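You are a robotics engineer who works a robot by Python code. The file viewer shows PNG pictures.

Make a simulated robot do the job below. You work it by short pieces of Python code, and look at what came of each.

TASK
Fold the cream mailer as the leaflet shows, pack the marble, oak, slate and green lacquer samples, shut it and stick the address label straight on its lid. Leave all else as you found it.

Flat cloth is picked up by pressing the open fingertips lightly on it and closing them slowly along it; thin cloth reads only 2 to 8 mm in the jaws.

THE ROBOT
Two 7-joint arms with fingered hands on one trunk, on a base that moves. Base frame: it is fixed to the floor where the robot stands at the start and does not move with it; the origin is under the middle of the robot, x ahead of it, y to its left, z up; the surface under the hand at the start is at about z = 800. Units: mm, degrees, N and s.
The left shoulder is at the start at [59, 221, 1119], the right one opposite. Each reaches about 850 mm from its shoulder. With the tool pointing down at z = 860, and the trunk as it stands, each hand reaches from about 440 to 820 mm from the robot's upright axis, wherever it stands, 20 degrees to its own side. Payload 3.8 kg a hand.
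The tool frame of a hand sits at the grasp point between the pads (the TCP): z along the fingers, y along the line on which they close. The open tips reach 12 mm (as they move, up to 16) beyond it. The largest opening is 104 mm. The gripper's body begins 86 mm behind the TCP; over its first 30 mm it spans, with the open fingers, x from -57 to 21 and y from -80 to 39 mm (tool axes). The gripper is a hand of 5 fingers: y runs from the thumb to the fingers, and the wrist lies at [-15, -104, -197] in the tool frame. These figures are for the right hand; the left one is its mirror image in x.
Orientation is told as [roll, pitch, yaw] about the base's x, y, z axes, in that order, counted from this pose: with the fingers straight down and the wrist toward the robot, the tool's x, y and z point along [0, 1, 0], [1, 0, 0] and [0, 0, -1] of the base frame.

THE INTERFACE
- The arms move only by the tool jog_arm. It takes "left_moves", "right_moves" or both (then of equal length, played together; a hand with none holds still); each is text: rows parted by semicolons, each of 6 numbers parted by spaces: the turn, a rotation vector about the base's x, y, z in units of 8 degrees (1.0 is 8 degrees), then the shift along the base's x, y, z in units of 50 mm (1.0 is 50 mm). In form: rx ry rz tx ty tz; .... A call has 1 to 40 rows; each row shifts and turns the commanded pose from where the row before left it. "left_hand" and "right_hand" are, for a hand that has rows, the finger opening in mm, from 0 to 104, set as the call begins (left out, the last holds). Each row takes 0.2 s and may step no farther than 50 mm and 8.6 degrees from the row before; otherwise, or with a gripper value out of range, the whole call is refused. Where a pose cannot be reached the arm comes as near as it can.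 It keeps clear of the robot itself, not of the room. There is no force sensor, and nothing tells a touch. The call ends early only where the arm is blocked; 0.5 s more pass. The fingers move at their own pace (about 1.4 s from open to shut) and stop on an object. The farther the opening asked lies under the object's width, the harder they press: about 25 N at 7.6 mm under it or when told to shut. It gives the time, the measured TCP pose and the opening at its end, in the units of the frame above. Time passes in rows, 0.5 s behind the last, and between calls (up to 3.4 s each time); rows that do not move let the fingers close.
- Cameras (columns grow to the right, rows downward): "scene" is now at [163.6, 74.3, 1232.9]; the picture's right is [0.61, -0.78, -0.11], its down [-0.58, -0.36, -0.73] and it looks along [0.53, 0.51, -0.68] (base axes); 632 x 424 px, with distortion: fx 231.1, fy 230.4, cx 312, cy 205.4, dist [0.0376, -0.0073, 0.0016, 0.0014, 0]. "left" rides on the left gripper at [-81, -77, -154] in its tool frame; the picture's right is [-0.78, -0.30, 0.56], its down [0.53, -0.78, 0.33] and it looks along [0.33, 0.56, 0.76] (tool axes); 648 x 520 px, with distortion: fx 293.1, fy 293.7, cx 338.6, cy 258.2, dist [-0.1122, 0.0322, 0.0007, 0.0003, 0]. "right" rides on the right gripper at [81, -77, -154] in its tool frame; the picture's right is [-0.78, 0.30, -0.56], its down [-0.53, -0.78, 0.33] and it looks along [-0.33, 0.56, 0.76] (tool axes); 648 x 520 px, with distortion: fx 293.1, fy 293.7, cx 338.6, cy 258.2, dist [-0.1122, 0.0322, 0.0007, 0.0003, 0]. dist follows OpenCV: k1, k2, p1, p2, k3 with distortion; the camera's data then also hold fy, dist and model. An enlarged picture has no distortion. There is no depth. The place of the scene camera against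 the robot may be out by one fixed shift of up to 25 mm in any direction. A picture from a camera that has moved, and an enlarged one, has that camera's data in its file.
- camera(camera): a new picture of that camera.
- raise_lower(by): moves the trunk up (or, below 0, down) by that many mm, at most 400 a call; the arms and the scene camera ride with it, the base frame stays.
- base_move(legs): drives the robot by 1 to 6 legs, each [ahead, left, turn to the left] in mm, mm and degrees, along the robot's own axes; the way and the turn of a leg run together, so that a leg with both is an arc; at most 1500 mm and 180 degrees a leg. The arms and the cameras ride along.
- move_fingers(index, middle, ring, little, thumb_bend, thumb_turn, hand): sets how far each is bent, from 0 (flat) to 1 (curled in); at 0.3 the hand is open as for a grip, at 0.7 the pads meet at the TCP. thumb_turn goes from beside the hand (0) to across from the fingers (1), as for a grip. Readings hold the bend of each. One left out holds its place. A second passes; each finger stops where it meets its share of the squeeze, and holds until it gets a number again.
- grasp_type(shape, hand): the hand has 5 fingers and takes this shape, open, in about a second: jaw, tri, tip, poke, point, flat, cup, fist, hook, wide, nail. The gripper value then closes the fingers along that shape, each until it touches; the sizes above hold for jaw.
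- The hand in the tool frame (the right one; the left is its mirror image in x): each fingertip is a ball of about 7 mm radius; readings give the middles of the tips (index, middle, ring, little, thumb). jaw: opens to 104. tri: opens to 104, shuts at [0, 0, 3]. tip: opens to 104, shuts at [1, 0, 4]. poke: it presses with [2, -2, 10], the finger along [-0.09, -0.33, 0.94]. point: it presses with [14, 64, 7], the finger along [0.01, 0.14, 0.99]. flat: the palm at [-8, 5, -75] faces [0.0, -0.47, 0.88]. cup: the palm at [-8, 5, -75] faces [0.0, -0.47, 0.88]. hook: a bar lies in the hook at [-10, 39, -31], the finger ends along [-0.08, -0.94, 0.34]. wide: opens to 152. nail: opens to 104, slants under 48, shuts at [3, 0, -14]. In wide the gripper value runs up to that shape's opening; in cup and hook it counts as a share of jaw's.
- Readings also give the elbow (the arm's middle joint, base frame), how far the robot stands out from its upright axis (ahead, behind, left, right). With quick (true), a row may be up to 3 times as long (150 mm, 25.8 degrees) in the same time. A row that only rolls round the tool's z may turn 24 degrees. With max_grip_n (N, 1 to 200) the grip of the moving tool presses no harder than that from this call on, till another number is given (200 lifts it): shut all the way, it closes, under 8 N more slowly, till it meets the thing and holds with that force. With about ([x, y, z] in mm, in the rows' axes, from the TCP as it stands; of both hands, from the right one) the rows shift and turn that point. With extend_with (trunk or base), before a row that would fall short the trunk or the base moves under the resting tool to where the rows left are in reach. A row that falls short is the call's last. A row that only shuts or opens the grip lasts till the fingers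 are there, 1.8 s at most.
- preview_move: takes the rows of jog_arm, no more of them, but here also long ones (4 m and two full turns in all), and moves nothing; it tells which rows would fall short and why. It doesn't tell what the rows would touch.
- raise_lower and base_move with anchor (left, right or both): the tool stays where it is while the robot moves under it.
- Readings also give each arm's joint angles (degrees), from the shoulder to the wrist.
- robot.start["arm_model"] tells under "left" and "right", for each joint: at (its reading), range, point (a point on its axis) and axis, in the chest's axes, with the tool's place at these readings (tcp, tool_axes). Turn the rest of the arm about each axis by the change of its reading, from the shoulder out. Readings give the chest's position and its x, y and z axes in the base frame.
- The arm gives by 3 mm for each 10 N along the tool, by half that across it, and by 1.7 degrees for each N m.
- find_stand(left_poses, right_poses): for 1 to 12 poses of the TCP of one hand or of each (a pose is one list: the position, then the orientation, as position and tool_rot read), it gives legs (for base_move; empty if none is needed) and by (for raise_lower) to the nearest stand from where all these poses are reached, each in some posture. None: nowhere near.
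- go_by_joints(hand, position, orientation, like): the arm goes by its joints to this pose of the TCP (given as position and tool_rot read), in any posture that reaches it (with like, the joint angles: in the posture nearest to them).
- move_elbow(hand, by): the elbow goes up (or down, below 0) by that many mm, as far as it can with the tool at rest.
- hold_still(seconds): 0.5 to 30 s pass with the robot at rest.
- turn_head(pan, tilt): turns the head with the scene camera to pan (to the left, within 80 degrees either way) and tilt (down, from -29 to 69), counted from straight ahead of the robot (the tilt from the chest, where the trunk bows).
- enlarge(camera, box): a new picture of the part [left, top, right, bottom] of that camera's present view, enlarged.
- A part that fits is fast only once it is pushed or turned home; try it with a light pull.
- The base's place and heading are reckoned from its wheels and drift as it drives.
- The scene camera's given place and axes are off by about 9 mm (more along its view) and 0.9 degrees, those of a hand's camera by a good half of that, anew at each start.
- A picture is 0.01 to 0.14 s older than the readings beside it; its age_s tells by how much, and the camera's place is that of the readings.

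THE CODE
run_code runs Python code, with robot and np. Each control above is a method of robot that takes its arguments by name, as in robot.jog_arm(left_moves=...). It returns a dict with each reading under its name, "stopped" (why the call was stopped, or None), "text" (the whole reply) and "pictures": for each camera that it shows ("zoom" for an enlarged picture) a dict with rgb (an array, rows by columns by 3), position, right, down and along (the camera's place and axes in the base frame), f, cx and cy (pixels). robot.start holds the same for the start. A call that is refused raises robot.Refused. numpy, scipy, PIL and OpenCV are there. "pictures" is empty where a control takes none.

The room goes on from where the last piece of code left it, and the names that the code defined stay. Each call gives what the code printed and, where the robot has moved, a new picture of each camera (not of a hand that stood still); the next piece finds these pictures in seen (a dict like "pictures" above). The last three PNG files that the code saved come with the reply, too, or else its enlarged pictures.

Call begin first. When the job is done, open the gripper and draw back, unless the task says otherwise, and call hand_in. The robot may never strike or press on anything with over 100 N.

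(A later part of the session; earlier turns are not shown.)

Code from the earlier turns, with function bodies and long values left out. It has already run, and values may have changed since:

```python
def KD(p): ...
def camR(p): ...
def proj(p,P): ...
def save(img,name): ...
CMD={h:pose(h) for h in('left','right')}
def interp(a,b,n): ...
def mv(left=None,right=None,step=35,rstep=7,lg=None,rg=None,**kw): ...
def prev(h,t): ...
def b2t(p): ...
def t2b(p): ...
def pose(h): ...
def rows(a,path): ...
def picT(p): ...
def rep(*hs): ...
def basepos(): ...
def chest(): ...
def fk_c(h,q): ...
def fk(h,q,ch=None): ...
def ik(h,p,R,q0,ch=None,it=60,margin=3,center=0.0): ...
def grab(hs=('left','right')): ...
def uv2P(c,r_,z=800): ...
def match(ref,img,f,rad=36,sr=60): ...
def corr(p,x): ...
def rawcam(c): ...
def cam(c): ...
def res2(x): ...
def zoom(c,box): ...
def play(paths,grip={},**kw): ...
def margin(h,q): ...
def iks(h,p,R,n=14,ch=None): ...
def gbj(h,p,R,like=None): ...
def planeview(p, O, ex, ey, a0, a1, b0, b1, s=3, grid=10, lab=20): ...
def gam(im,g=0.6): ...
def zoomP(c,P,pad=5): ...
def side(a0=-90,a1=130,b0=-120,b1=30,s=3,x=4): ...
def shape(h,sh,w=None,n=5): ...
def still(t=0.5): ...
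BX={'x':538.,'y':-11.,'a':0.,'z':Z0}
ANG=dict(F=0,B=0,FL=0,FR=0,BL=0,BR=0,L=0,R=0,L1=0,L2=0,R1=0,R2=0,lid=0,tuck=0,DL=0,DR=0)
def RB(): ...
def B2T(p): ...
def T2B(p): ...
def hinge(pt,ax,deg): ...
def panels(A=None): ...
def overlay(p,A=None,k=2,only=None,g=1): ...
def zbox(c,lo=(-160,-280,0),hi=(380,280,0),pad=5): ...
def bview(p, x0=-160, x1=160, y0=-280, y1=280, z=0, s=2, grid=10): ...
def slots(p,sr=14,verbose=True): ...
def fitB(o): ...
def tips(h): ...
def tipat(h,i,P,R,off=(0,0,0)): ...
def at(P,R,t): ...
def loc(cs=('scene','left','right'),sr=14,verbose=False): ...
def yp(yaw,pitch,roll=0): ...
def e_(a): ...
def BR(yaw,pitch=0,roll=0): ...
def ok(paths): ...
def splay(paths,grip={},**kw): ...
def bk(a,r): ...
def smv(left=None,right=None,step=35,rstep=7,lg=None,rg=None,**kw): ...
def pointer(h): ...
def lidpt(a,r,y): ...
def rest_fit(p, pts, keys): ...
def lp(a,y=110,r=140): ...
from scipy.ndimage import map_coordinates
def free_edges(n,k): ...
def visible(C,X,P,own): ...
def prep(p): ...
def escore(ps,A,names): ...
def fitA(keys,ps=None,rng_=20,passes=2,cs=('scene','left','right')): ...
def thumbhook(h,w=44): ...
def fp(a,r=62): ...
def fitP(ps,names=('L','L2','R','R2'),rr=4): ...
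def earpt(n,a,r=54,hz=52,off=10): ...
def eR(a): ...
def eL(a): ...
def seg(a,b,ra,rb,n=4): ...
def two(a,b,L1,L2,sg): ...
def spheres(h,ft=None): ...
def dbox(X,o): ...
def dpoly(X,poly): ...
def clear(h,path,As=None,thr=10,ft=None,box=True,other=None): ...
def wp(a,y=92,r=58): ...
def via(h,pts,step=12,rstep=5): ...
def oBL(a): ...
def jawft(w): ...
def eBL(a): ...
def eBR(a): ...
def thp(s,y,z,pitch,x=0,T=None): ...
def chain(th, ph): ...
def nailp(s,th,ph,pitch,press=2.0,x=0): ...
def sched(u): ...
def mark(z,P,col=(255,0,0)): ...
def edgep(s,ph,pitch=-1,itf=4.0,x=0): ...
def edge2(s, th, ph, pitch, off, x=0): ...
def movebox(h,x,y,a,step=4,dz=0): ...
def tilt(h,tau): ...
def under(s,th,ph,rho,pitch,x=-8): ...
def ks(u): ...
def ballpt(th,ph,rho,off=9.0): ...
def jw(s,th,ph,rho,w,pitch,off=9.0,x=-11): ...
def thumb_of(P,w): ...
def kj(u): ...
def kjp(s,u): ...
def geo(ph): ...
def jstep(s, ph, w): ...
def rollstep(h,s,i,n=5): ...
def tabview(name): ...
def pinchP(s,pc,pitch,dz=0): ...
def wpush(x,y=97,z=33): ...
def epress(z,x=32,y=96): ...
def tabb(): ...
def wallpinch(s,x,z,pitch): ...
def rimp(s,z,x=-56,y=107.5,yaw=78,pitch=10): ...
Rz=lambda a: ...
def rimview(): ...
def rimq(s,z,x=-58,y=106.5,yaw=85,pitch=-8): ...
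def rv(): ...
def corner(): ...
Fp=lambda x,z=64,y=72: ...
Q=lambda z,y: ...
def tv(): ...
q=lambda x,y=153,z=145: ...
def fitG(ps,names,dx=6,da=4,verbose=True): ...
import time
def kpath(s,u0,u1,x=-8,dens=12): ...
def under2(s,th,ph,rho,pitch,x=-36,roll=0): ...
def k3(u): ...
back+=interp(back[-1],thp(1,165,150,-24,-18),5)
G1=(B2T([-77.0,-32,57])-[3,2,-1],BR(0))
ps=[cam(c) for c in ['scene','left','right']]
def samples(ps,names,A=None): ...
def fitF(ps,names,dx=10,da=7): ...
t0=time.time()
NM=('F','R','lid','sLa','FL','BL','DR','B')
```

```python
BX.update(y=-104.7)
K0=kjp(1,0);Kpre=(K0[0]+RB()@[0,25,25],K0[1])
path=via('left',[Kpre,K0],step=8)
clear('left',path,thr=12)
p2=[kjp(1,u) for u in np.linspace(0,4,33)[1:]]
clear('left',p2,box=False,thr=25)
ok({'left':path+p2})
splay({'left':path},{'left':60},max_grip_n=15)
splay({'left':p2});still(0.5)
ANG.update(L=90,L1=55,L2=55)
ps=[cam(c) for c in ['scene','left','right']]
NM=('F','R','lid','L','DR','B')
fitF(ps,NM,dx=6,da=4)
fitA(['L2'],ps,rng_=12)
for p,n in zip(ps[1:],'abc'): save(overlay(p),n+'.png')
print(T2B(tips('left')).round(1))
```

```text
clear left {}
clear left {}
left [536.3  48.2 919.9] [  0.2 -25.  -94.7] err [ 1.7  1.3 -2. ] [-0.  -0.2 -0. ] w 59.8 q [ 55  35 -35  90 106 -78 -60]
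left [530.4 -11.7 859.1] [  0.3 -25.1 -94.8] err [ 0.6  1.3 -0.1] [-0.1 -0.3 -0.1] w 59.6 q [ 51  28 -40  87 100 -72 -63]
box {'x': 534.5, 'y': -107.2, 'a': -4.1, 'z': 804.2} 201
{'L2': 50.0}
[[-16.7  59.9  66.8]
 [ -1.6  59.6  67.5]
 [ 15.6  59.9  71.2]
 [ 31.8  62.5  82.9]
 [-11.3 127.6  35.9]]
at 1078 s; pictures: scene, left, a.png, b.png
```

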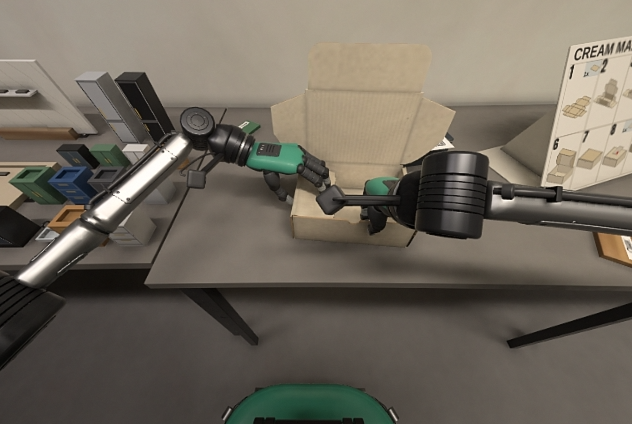

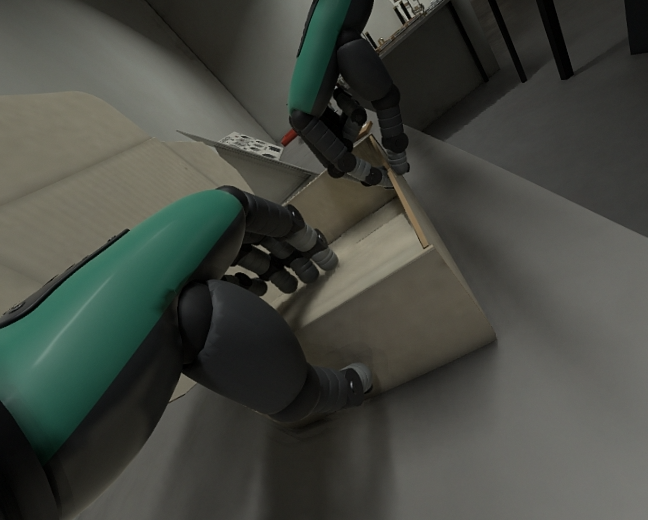

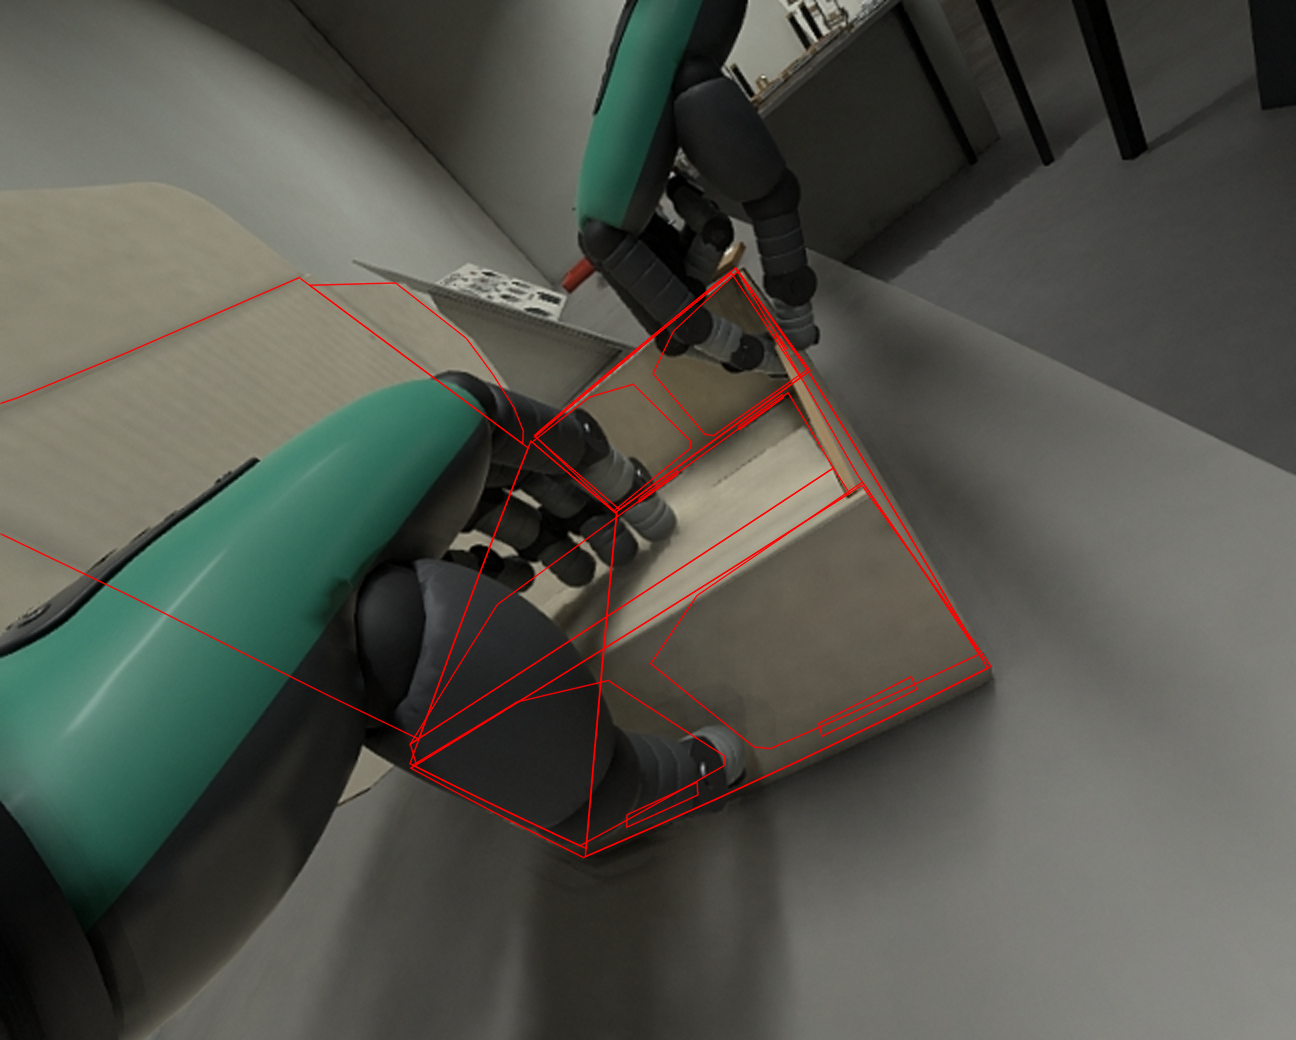

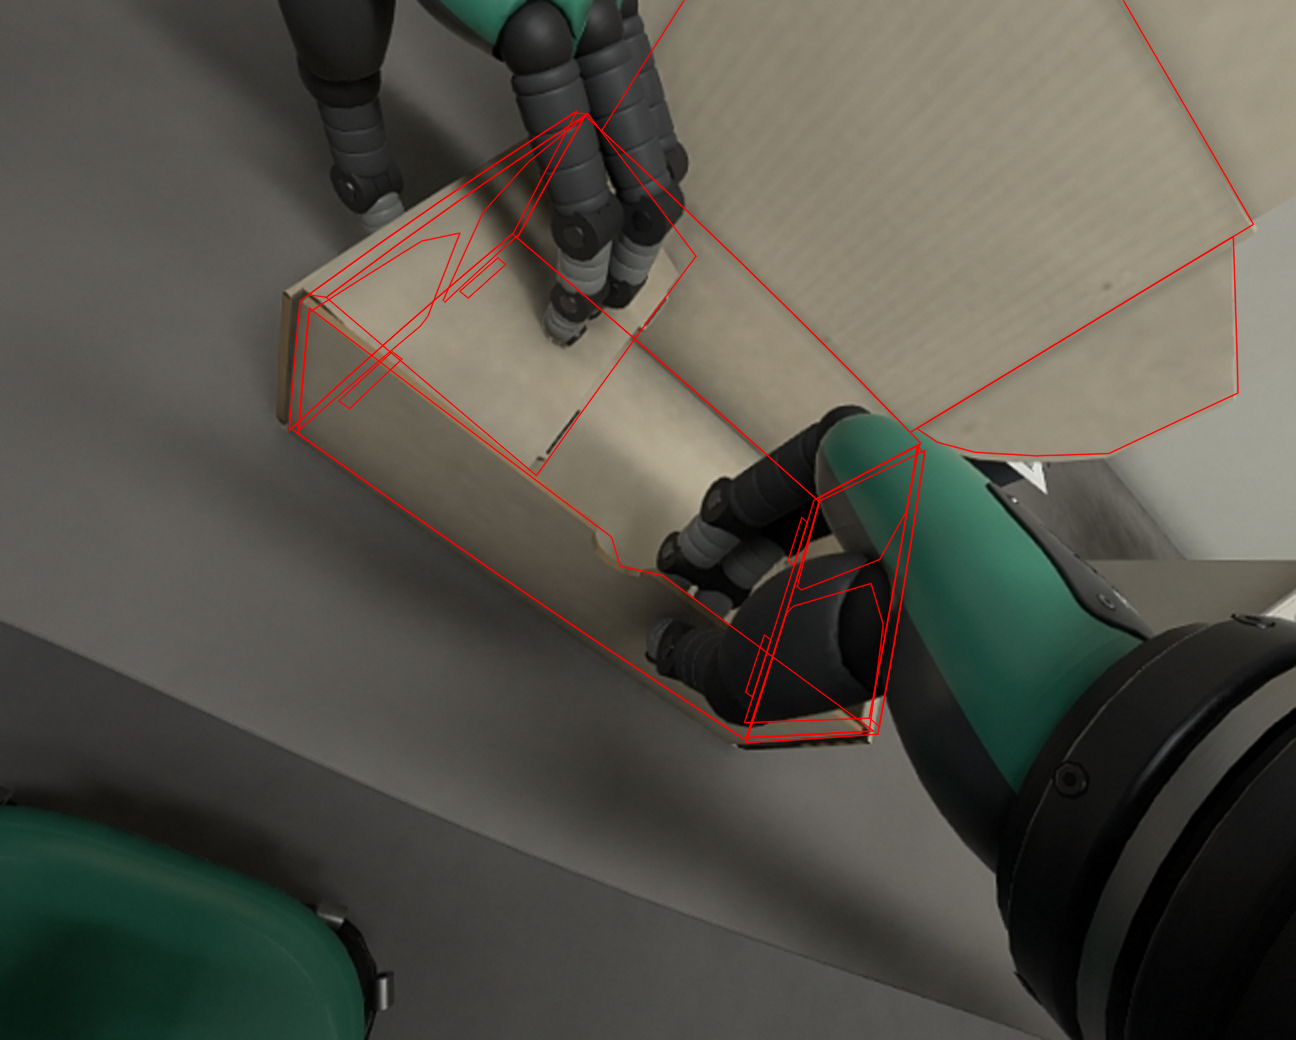

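```python
BX.update(x=533.5,y=-104.5,a=-4.6)
for i in range(4): rollstep('left',1,i)
still(0.5)
ANG.update(L=90,L1=73,L2=73)
ps=[cam(c) for c in ['left','right']]
for p,n in zip(ps,'abc'): save(overlay(p),n+'.png')
```

```text
left [532.6 -11.8 854.1] [  0.3 -20.6 -94.6] err [ 2.7  0.6 -0.4] [-0.1 -0.3  0.1] w 58.9 q [ 53  28 -42  87  97 -72 -60]
0 [[2.0, 58.9, 58.4], [-8.5, 124.4, 34.5]] 
left [531.9 -10.1 849.6] [  0.3 -15.9 -94.6] err [1.9 0.6 0. ] [-0.1 -0.3  0.1] w 54.6 q [ 56  29 -46  88  94 -73 -57]
1 [[0.0, 63.4, 49.6], [-10.0, 122.0, 34.2]] 
left [531.8  -6.8 844.9] [  0.4 -12.3 -94.8] err [ 1.7  1.7 -0.5] [-0.5 -0.3 -0.1] w 48.6 q [ 58  29 -48  88  91 -74 -55]
2 [[1.2, 69.2, 42.3], [-9.2, 125.5, 31.1]] 
left [532.6  -5.6 841. ] [  0.   -8.4 -94.8] err [ 2.2  0.5 -1. ] [-0.2  0.  -0.2] w 39.9 q [ 60  28 -50  88  89 -75 -52]
3 [[1.9, 72.0, 36.0], [-8.6, 124.6, 29.8]]
at 1089 s; pictures: scene, left, a.png, b.png
```

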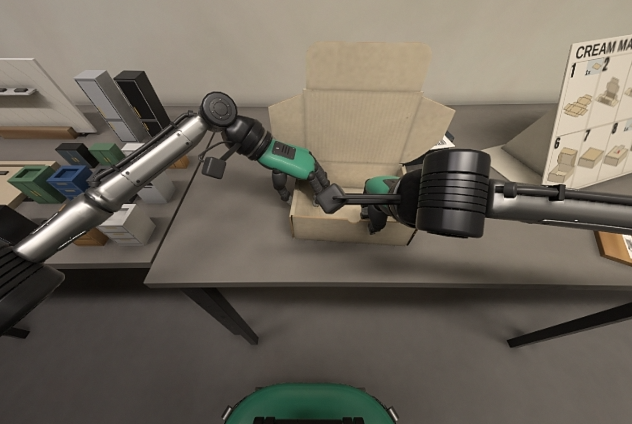

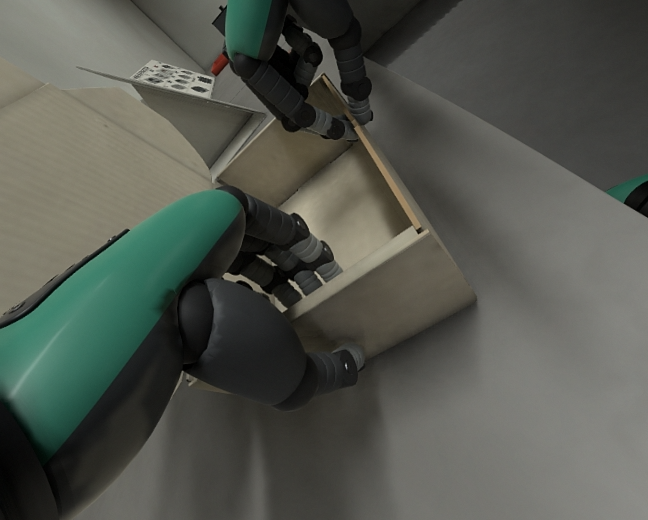

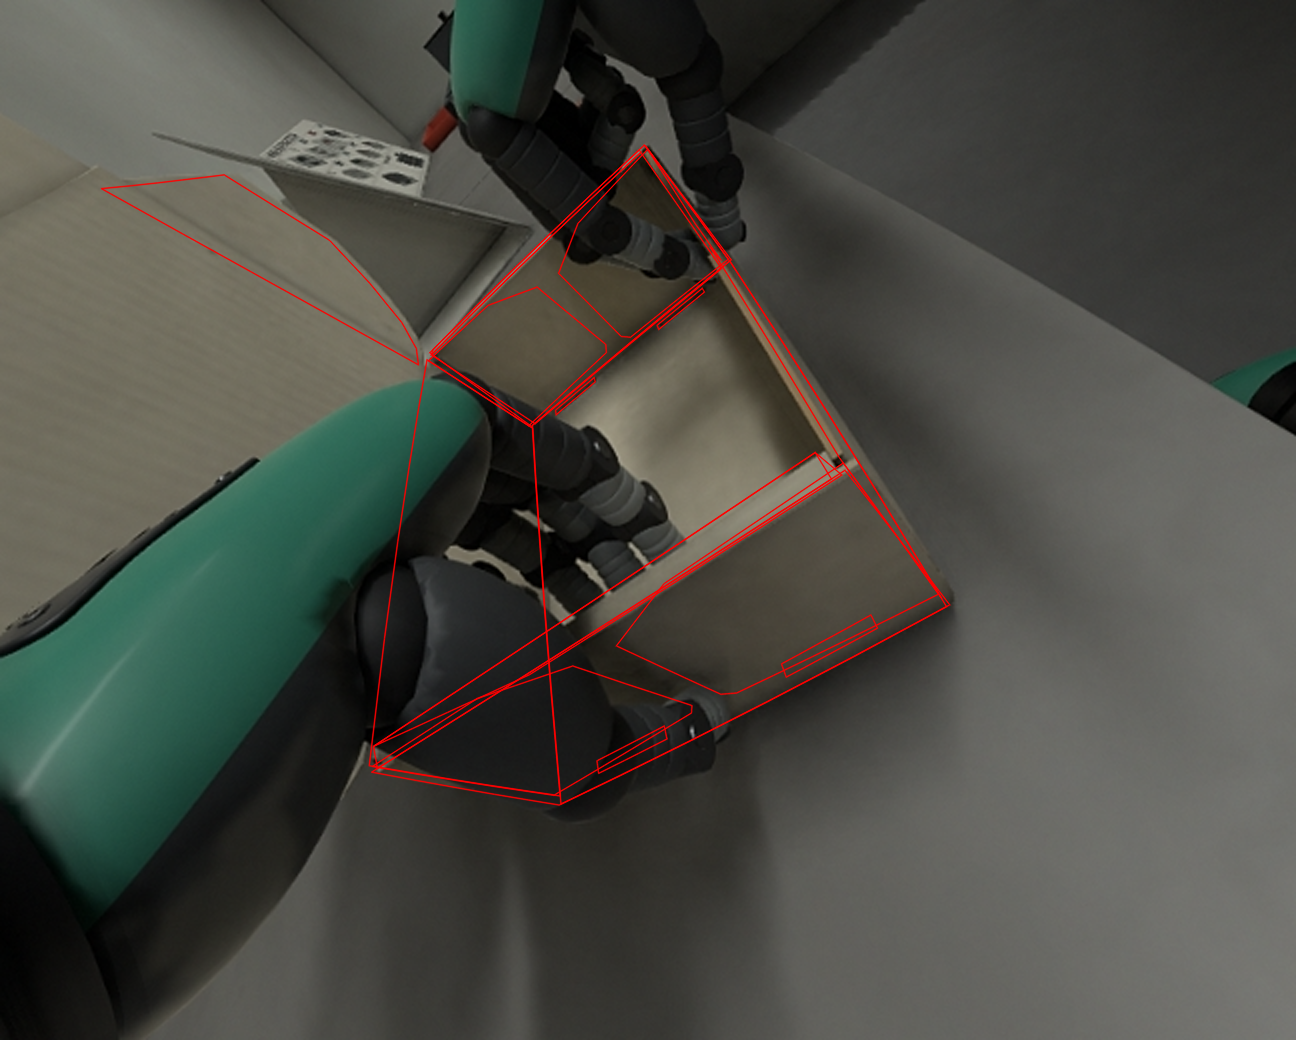

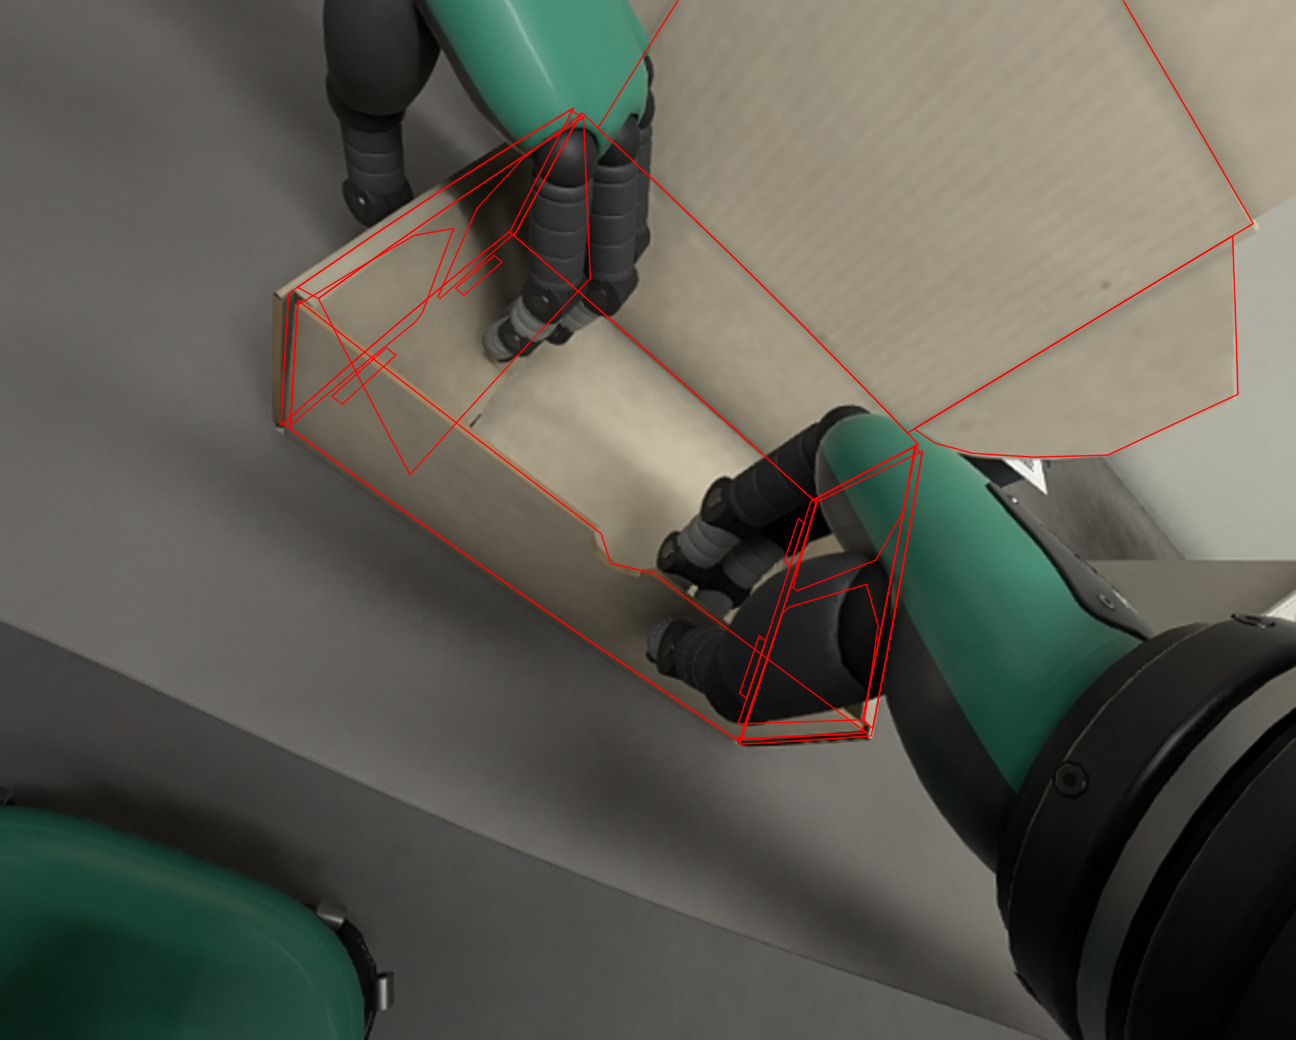

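```python
for i in range(4,8): rollstep('left',1,i)
still(0.5)
ANG.update(L=90,L1=85,L2=92)
ps=[cam(c) for c in ['left','right']]
fitF(ps+[cam('scene')],('F','R','lid','DR','B'),dx=4,da=3)
for p,n in zip(ps,'abc'): save(overlay(p),n+'.png')
z=zoomP('right',B2T([[-76,116,0],[76,116,0],[76,85,0],[-76,85,0],[-76,116,80],[76,116,80]]),pad=5)
save(gam(z['rgb'],0.8),'c.png')
print(T2B(tips('left')).round(1))
```

```text
left [533.   -4.7 838.7] [  0.   -5.6 -94.7] err [ 2.4 -1.2 -0.4] [-0.4  0.  -0.1] w 36.5 q [ 61  28 -51  88  87 -76 -51]
4 [[2.9, 79.8, 33.4], [-7.4, 119.1, 30.0]] 
left [532.5  -0.7 835.5] [  0.5  -3.2 -94.8] err [ 1.7  0.  -1.2] [-0.5 -0.5 -0.2] w 28.1 q [ 62  28 -52  88  85 -77 -50]
5 [[3.1, 85.2, 28.8], [-7.7, 120.0, 27.1]] 
left [532.5   1.8 834.8] [  0.4  -1.5 -94.7] err [ 1.5 -0.3  0.1] [-0.6 -0.4 -0.1] w 22.5 q [ 62  28 -53  88  84 -78 -49]
6 [[1.8, 88.2, 27.1], [-9.3, 122.1, 28.3]] 
left [532.5   2.1 833.8] [  0.3  -0.6 -95. ] err [ 1.2 -2.9  0.6] [-0.6 -0.3 -0.4] w 20.3 q [ 63  28 -53  88  84 -78 -49]
7 [[1.5, 88.6, 25.8], [-9.4, 122.4, 26.8]] 
box {'x': 531.5, 'y': -100.5, 'a': -3.8, 'z': 804.2} 187
[[-11.7  84.7  25.8]
 [  4.7  84.8  25.8]
 [ 21.6  85.5  29.9]
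 [ 35.9  87.   42.5]
 [ -5.7 118.8  26.7]]
at 1100 s; pictures: scene, left, a.png, b.png, c.png
```

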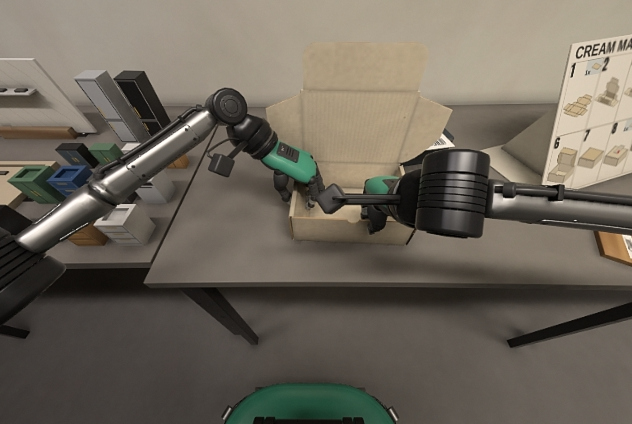

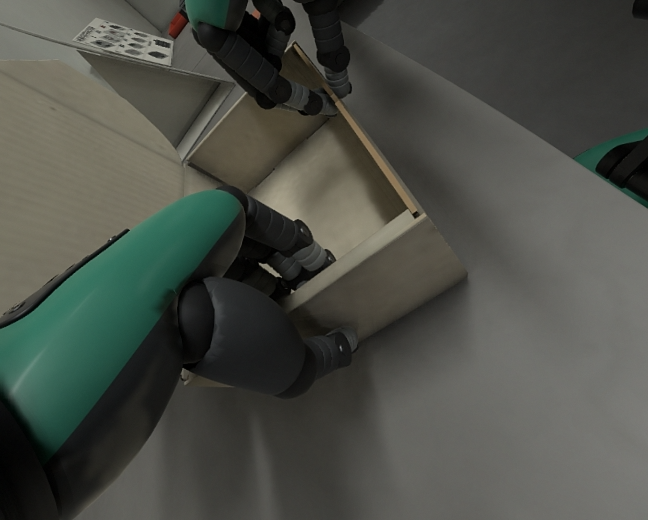

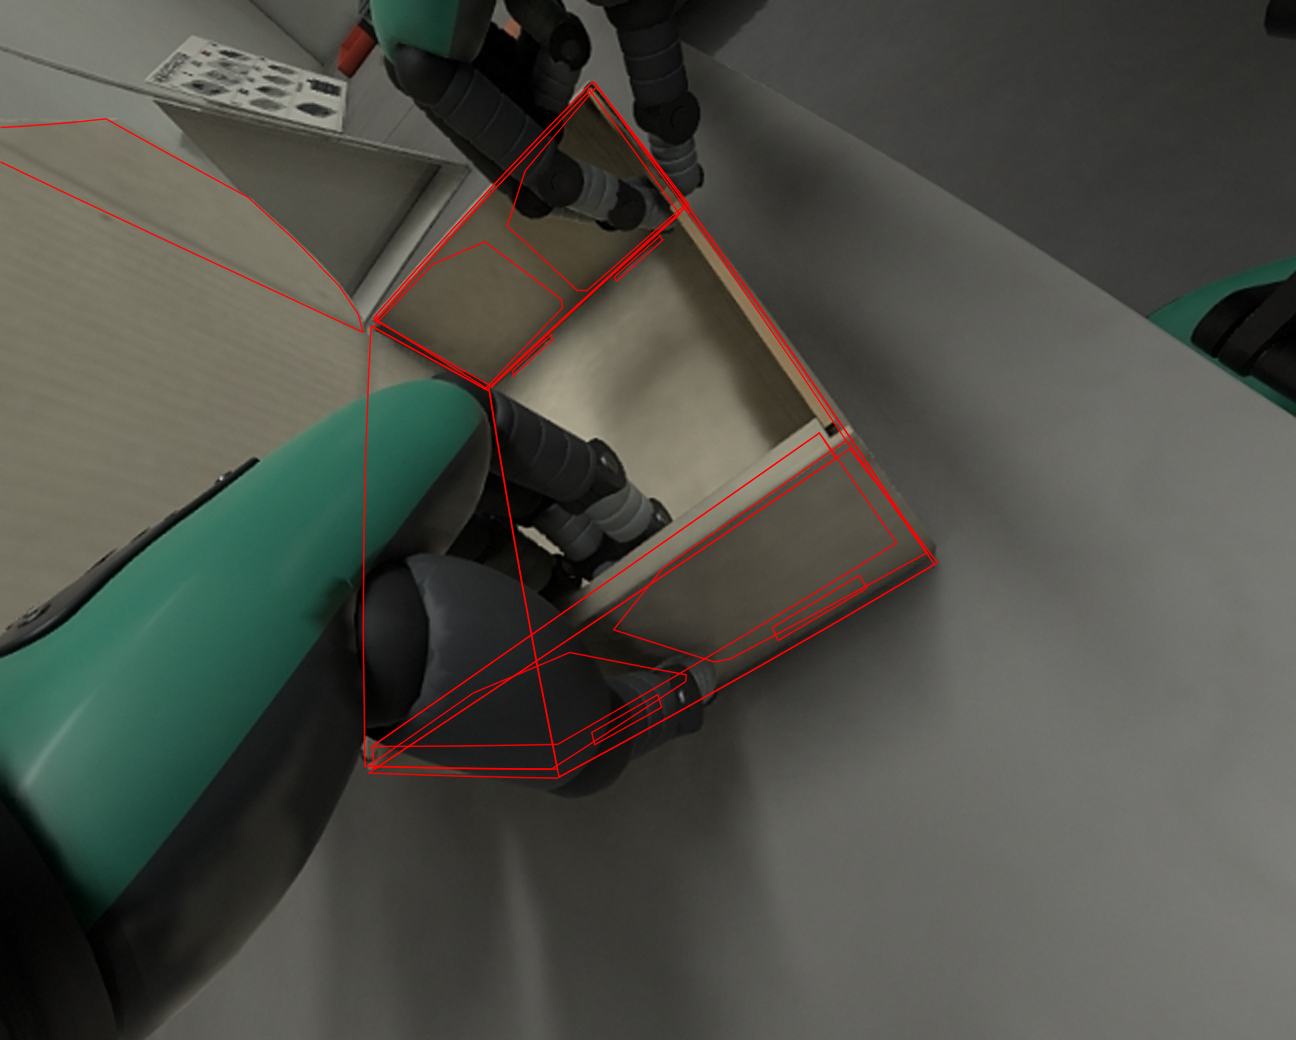

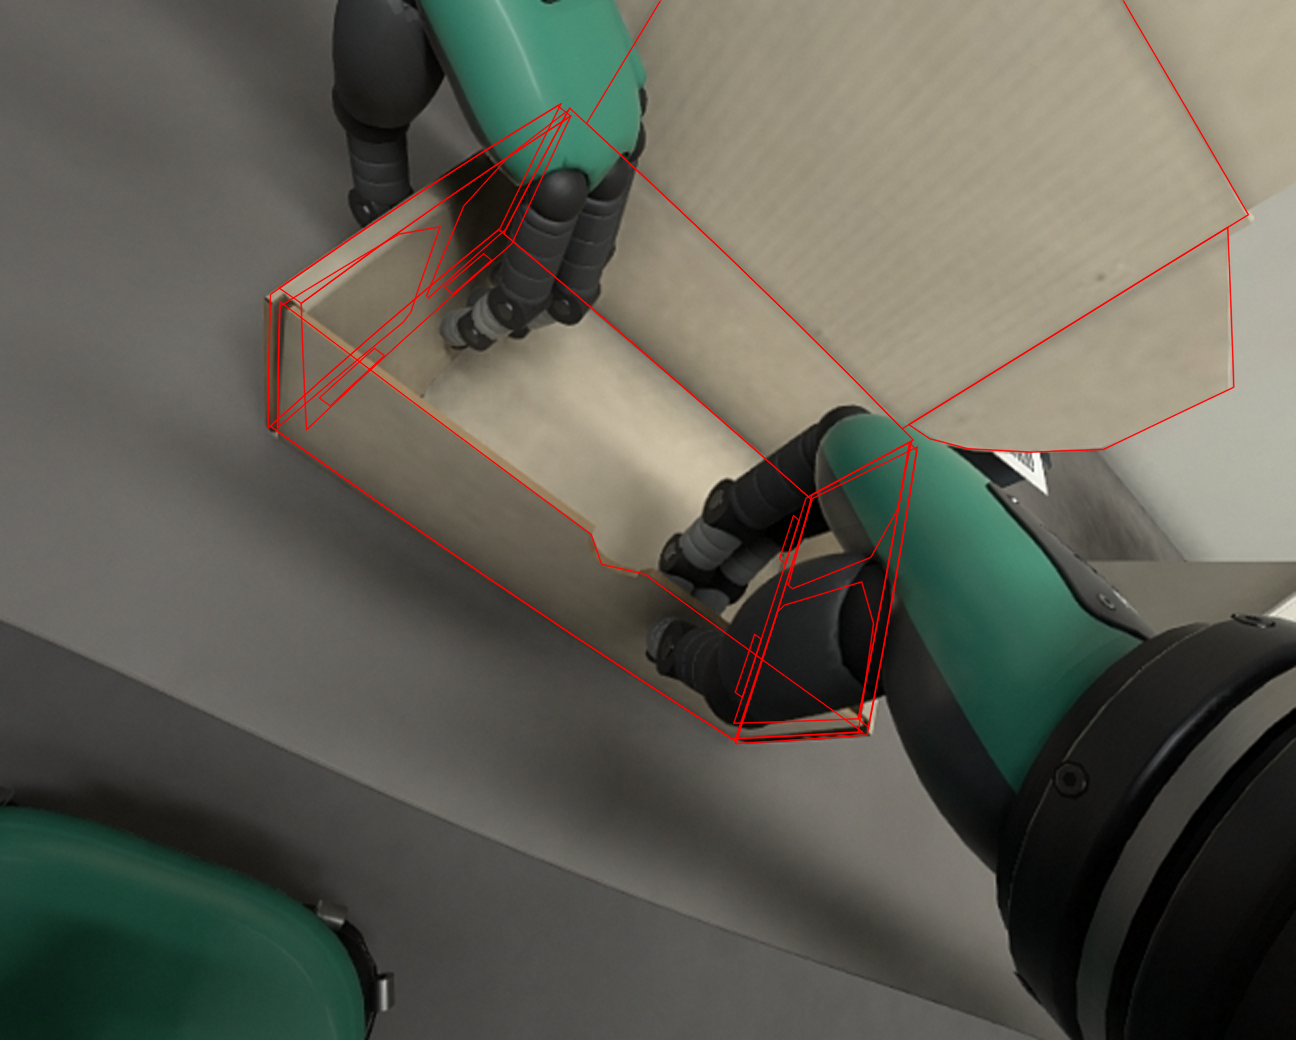

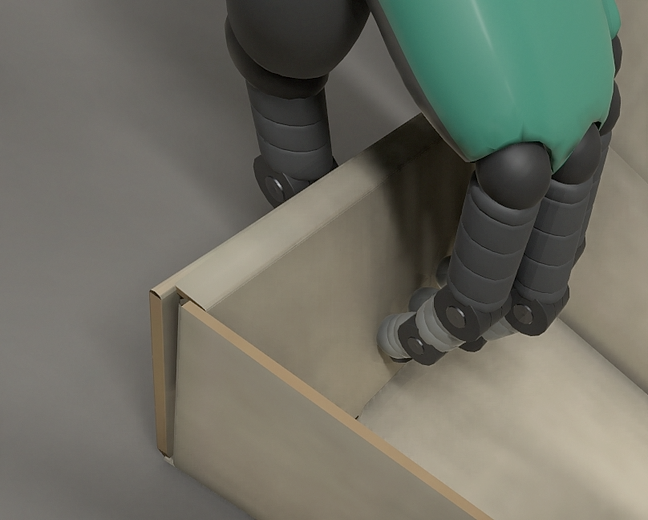

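```python
print(T2B(CMD['left'][0]).round(1),T2B(pose('left')[0]).round(1))
BX.update(y=-102)
W=wallpinch(1,-11,24,0);print(T2B(W[0]).round(1))
splay({'left':interp(CMD['left'],W,4)+[W]*4},{'left':0},max_grip_n=28);still(0.6);rep('left')
ps=[cam(c) for c in ['left','right']]
fitF(ps+[cam('scene')],('F','R','lid','DR','B'),dx=4,da=3)
for p,n in zip(ps,'abc'): save(overlay(p),n+'.png')
z=zoomP('right',B2T([[-76,116,0],[76,116,0],[76,85,0],[-76,85,0],[-76,116,80],[76,116,80]]),pad=5)
save(gam(z['rgb'],0.8),'c.png')
print(T2B(tips('left')).round(1))
```

```text
[ -7.3 105.3  29.1] [ -5.9 102.8  29.4]
[-11.  109.7  27. ]
left [530.8   5.2 834.8] [  0.5  -0.8 -94. ] err [ 2.9 -3.   3.6] [-0.8 -0.4 -0.1] w 18.8 q [ 62  29 -53  90  84 -78 -48]
left [530.9   5.4 834.7] [  0.6  -0.7 -94. ] err [ 3.  -2.8  3.5] [-0.7 -0.6 -0.1] w 18.7 q [ 62  29 -53  90  84 -78 -48]
box {'x': 530.5, 'y': -98.5, 'a': -3.1, 'z': 804.2} 174
[[-11.5  88.4  26.1]
 [  5.7  87.5  28.9]
 [ 22.3  88.7  31.2]
 [ 36.6  88.2  43.8]
 [ -4.7 115.8  28.4]]
at 1102 s; pictures: scene, left, a.png, b.png, c.png
```

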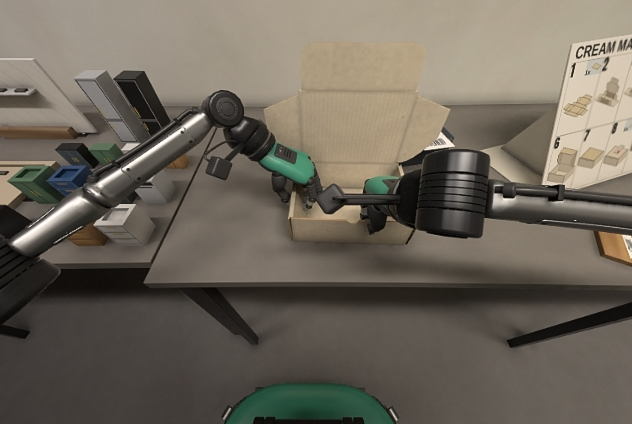

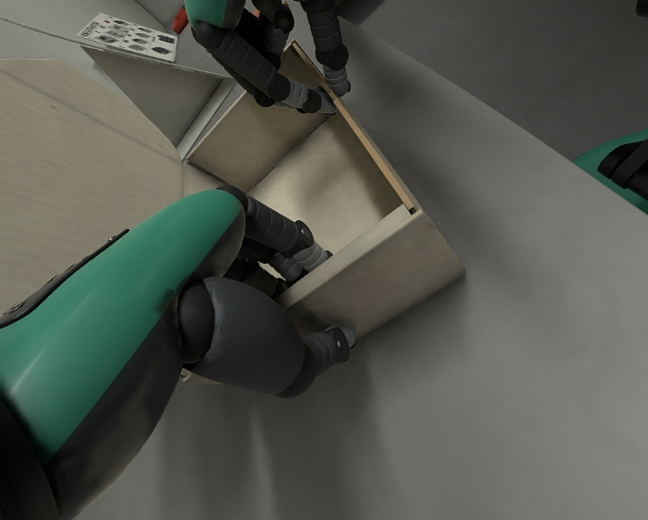

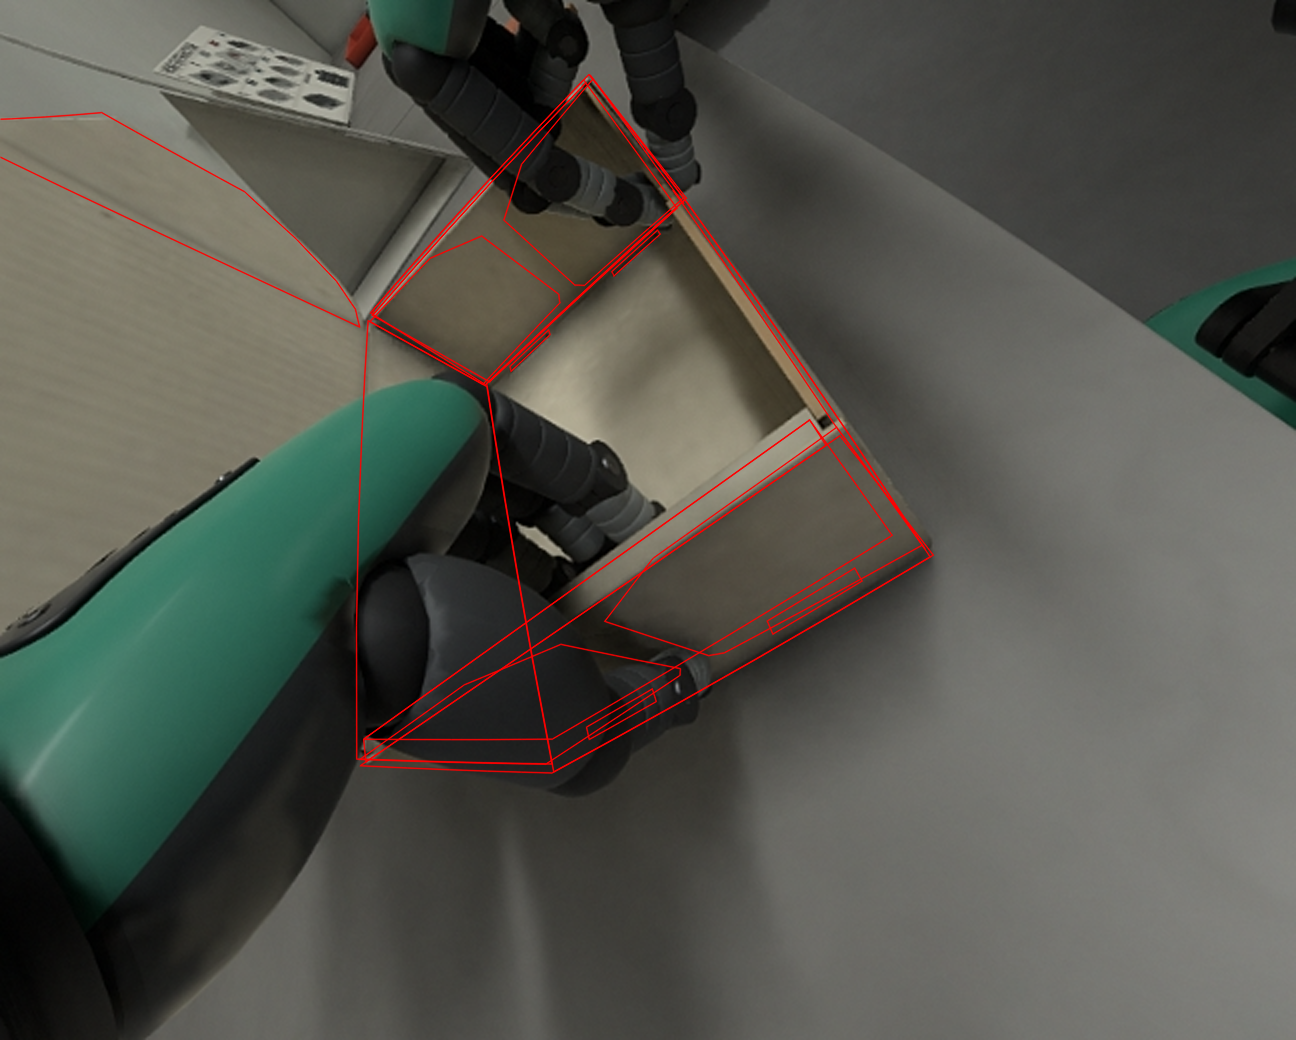

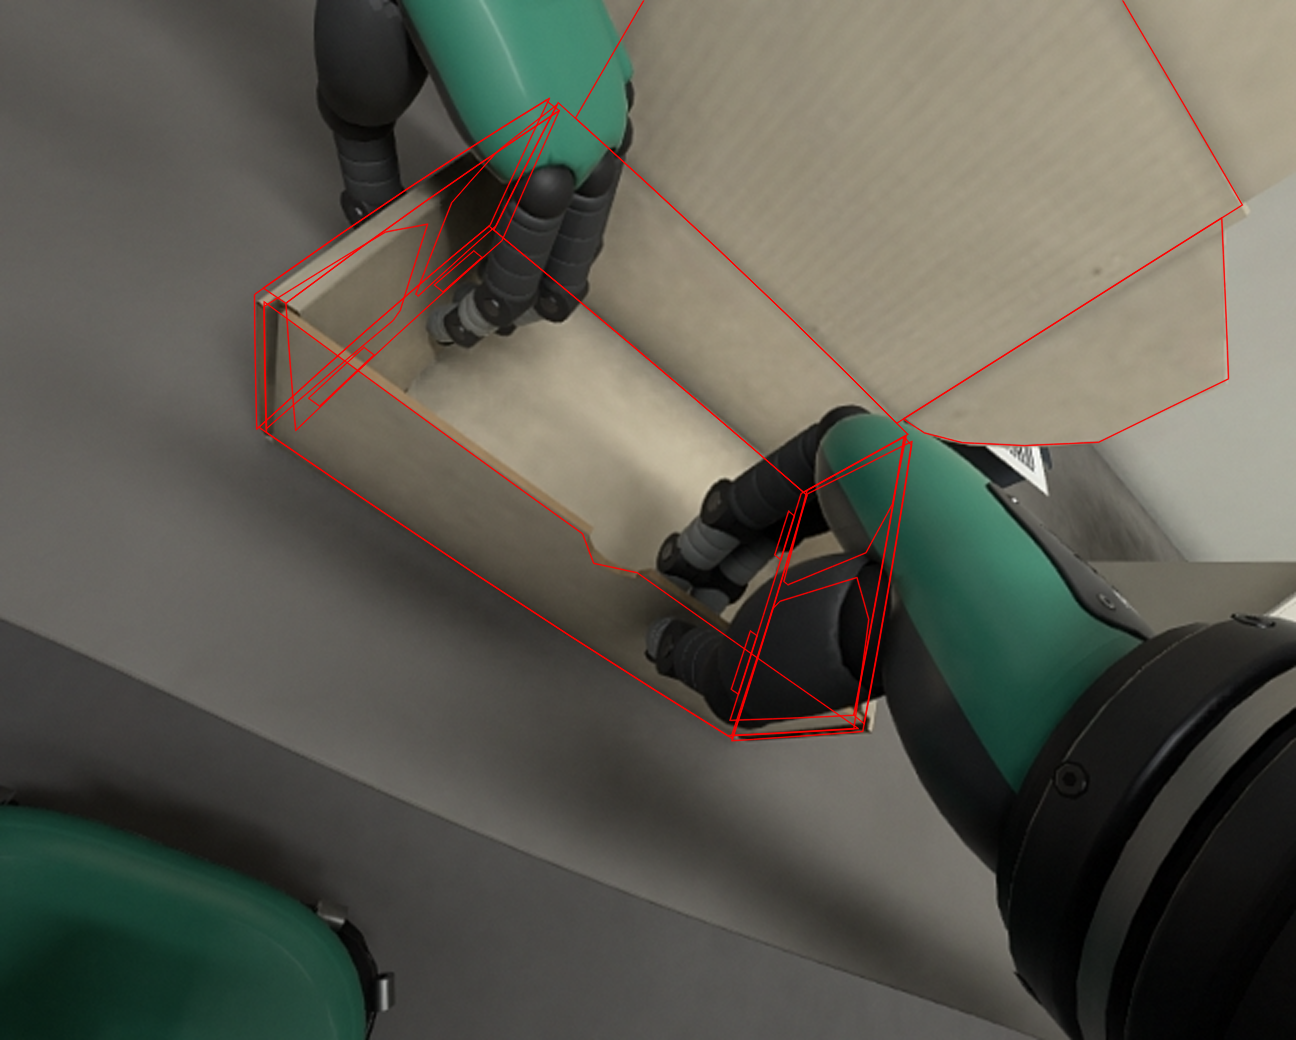

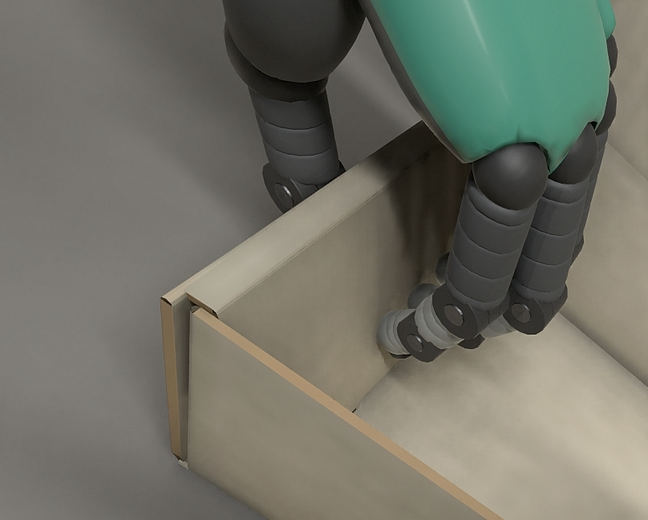

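```python
BX.update(x=531,y=-100.5,a=-3.4)
for z_ in (28,30.5,33):
    W=wallpinch(1,-9,z_,0);W=(W[0]+RB()@[0,-2,0],W[1])
    splay({'left':interp(CMD['left'],W,2)+[W]*2})
    print(T2B(tips('left'))[[0,1,4]].round(1).tolist())
still(0.6);rep('left')
ps=[cam(c) for c in ['left','right']]
for p,n in zip(ps,'abc'): save(overlay(p),n+'.png')
z=zoomP('right',B2T([[-76,116,0],[76,116,0],[76,85,0],[-76,85,0],[-76,116,80],[76,116,80]]),pad=5)
save(gam(z['rgb'],0.8),'c.png')
print(T2B(tips('left')).round(1))
```

```text
left [529.5   6.6 832.6] [  0.6  -0.5 -93.6] err [ 1.1 -0.9 -2.6] [-0.5 -0.6 -0.2] w 17.4 q [ 62  29 -53  90  83 -78 -47]
[[-15.1, 92.0, 24.6], [1.7, 91.5, 26.1], [-7.4, 118.8, 26.3]]
left [530.3   8.  836.1] [  0.6  -0.1 -93.4] err [ 1.9  0.5 -1.6] [-0.1 -0.6  0. ] w 14.7 q [ 62  29 -53  90  83 -78 -47]
[[-13.9, 96.0, 29.2], [4.1, 95.3, 30.1], [-7.4, 119.0, 29.6]]
left [530.2   9.2 837. ] [  0.5  -0.1 -93.4] err [ 1.8  1.7 -3.2] [-0.1 -0.5  0. ] w 9.7 q [ 62  29 -53  90  83 -78 -47]
[[-15.1, 100.7, 29.5], [4.2, 99.6, 31.3], [-7.1, 118.5, 31.7]]
left [529.8   8.8 837.3] [  0.3  -0.1 -93.8] err [ 1.4  1.3 -2.9] [-0.1 -0.3 -0.4] w 8.4 q [ 62  29 -53  90  83 -78 -47]
[[-10.8 100.3  30.2]
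 [  3.7  99.1  31.6]
 [ 19.   99.2  34.3]
 [ 35.8 100.   45. ]
 [ -7.3 117.9  31.5]]
at 1106 s; pictures: scene, left, a.png, b.png, c.png
```

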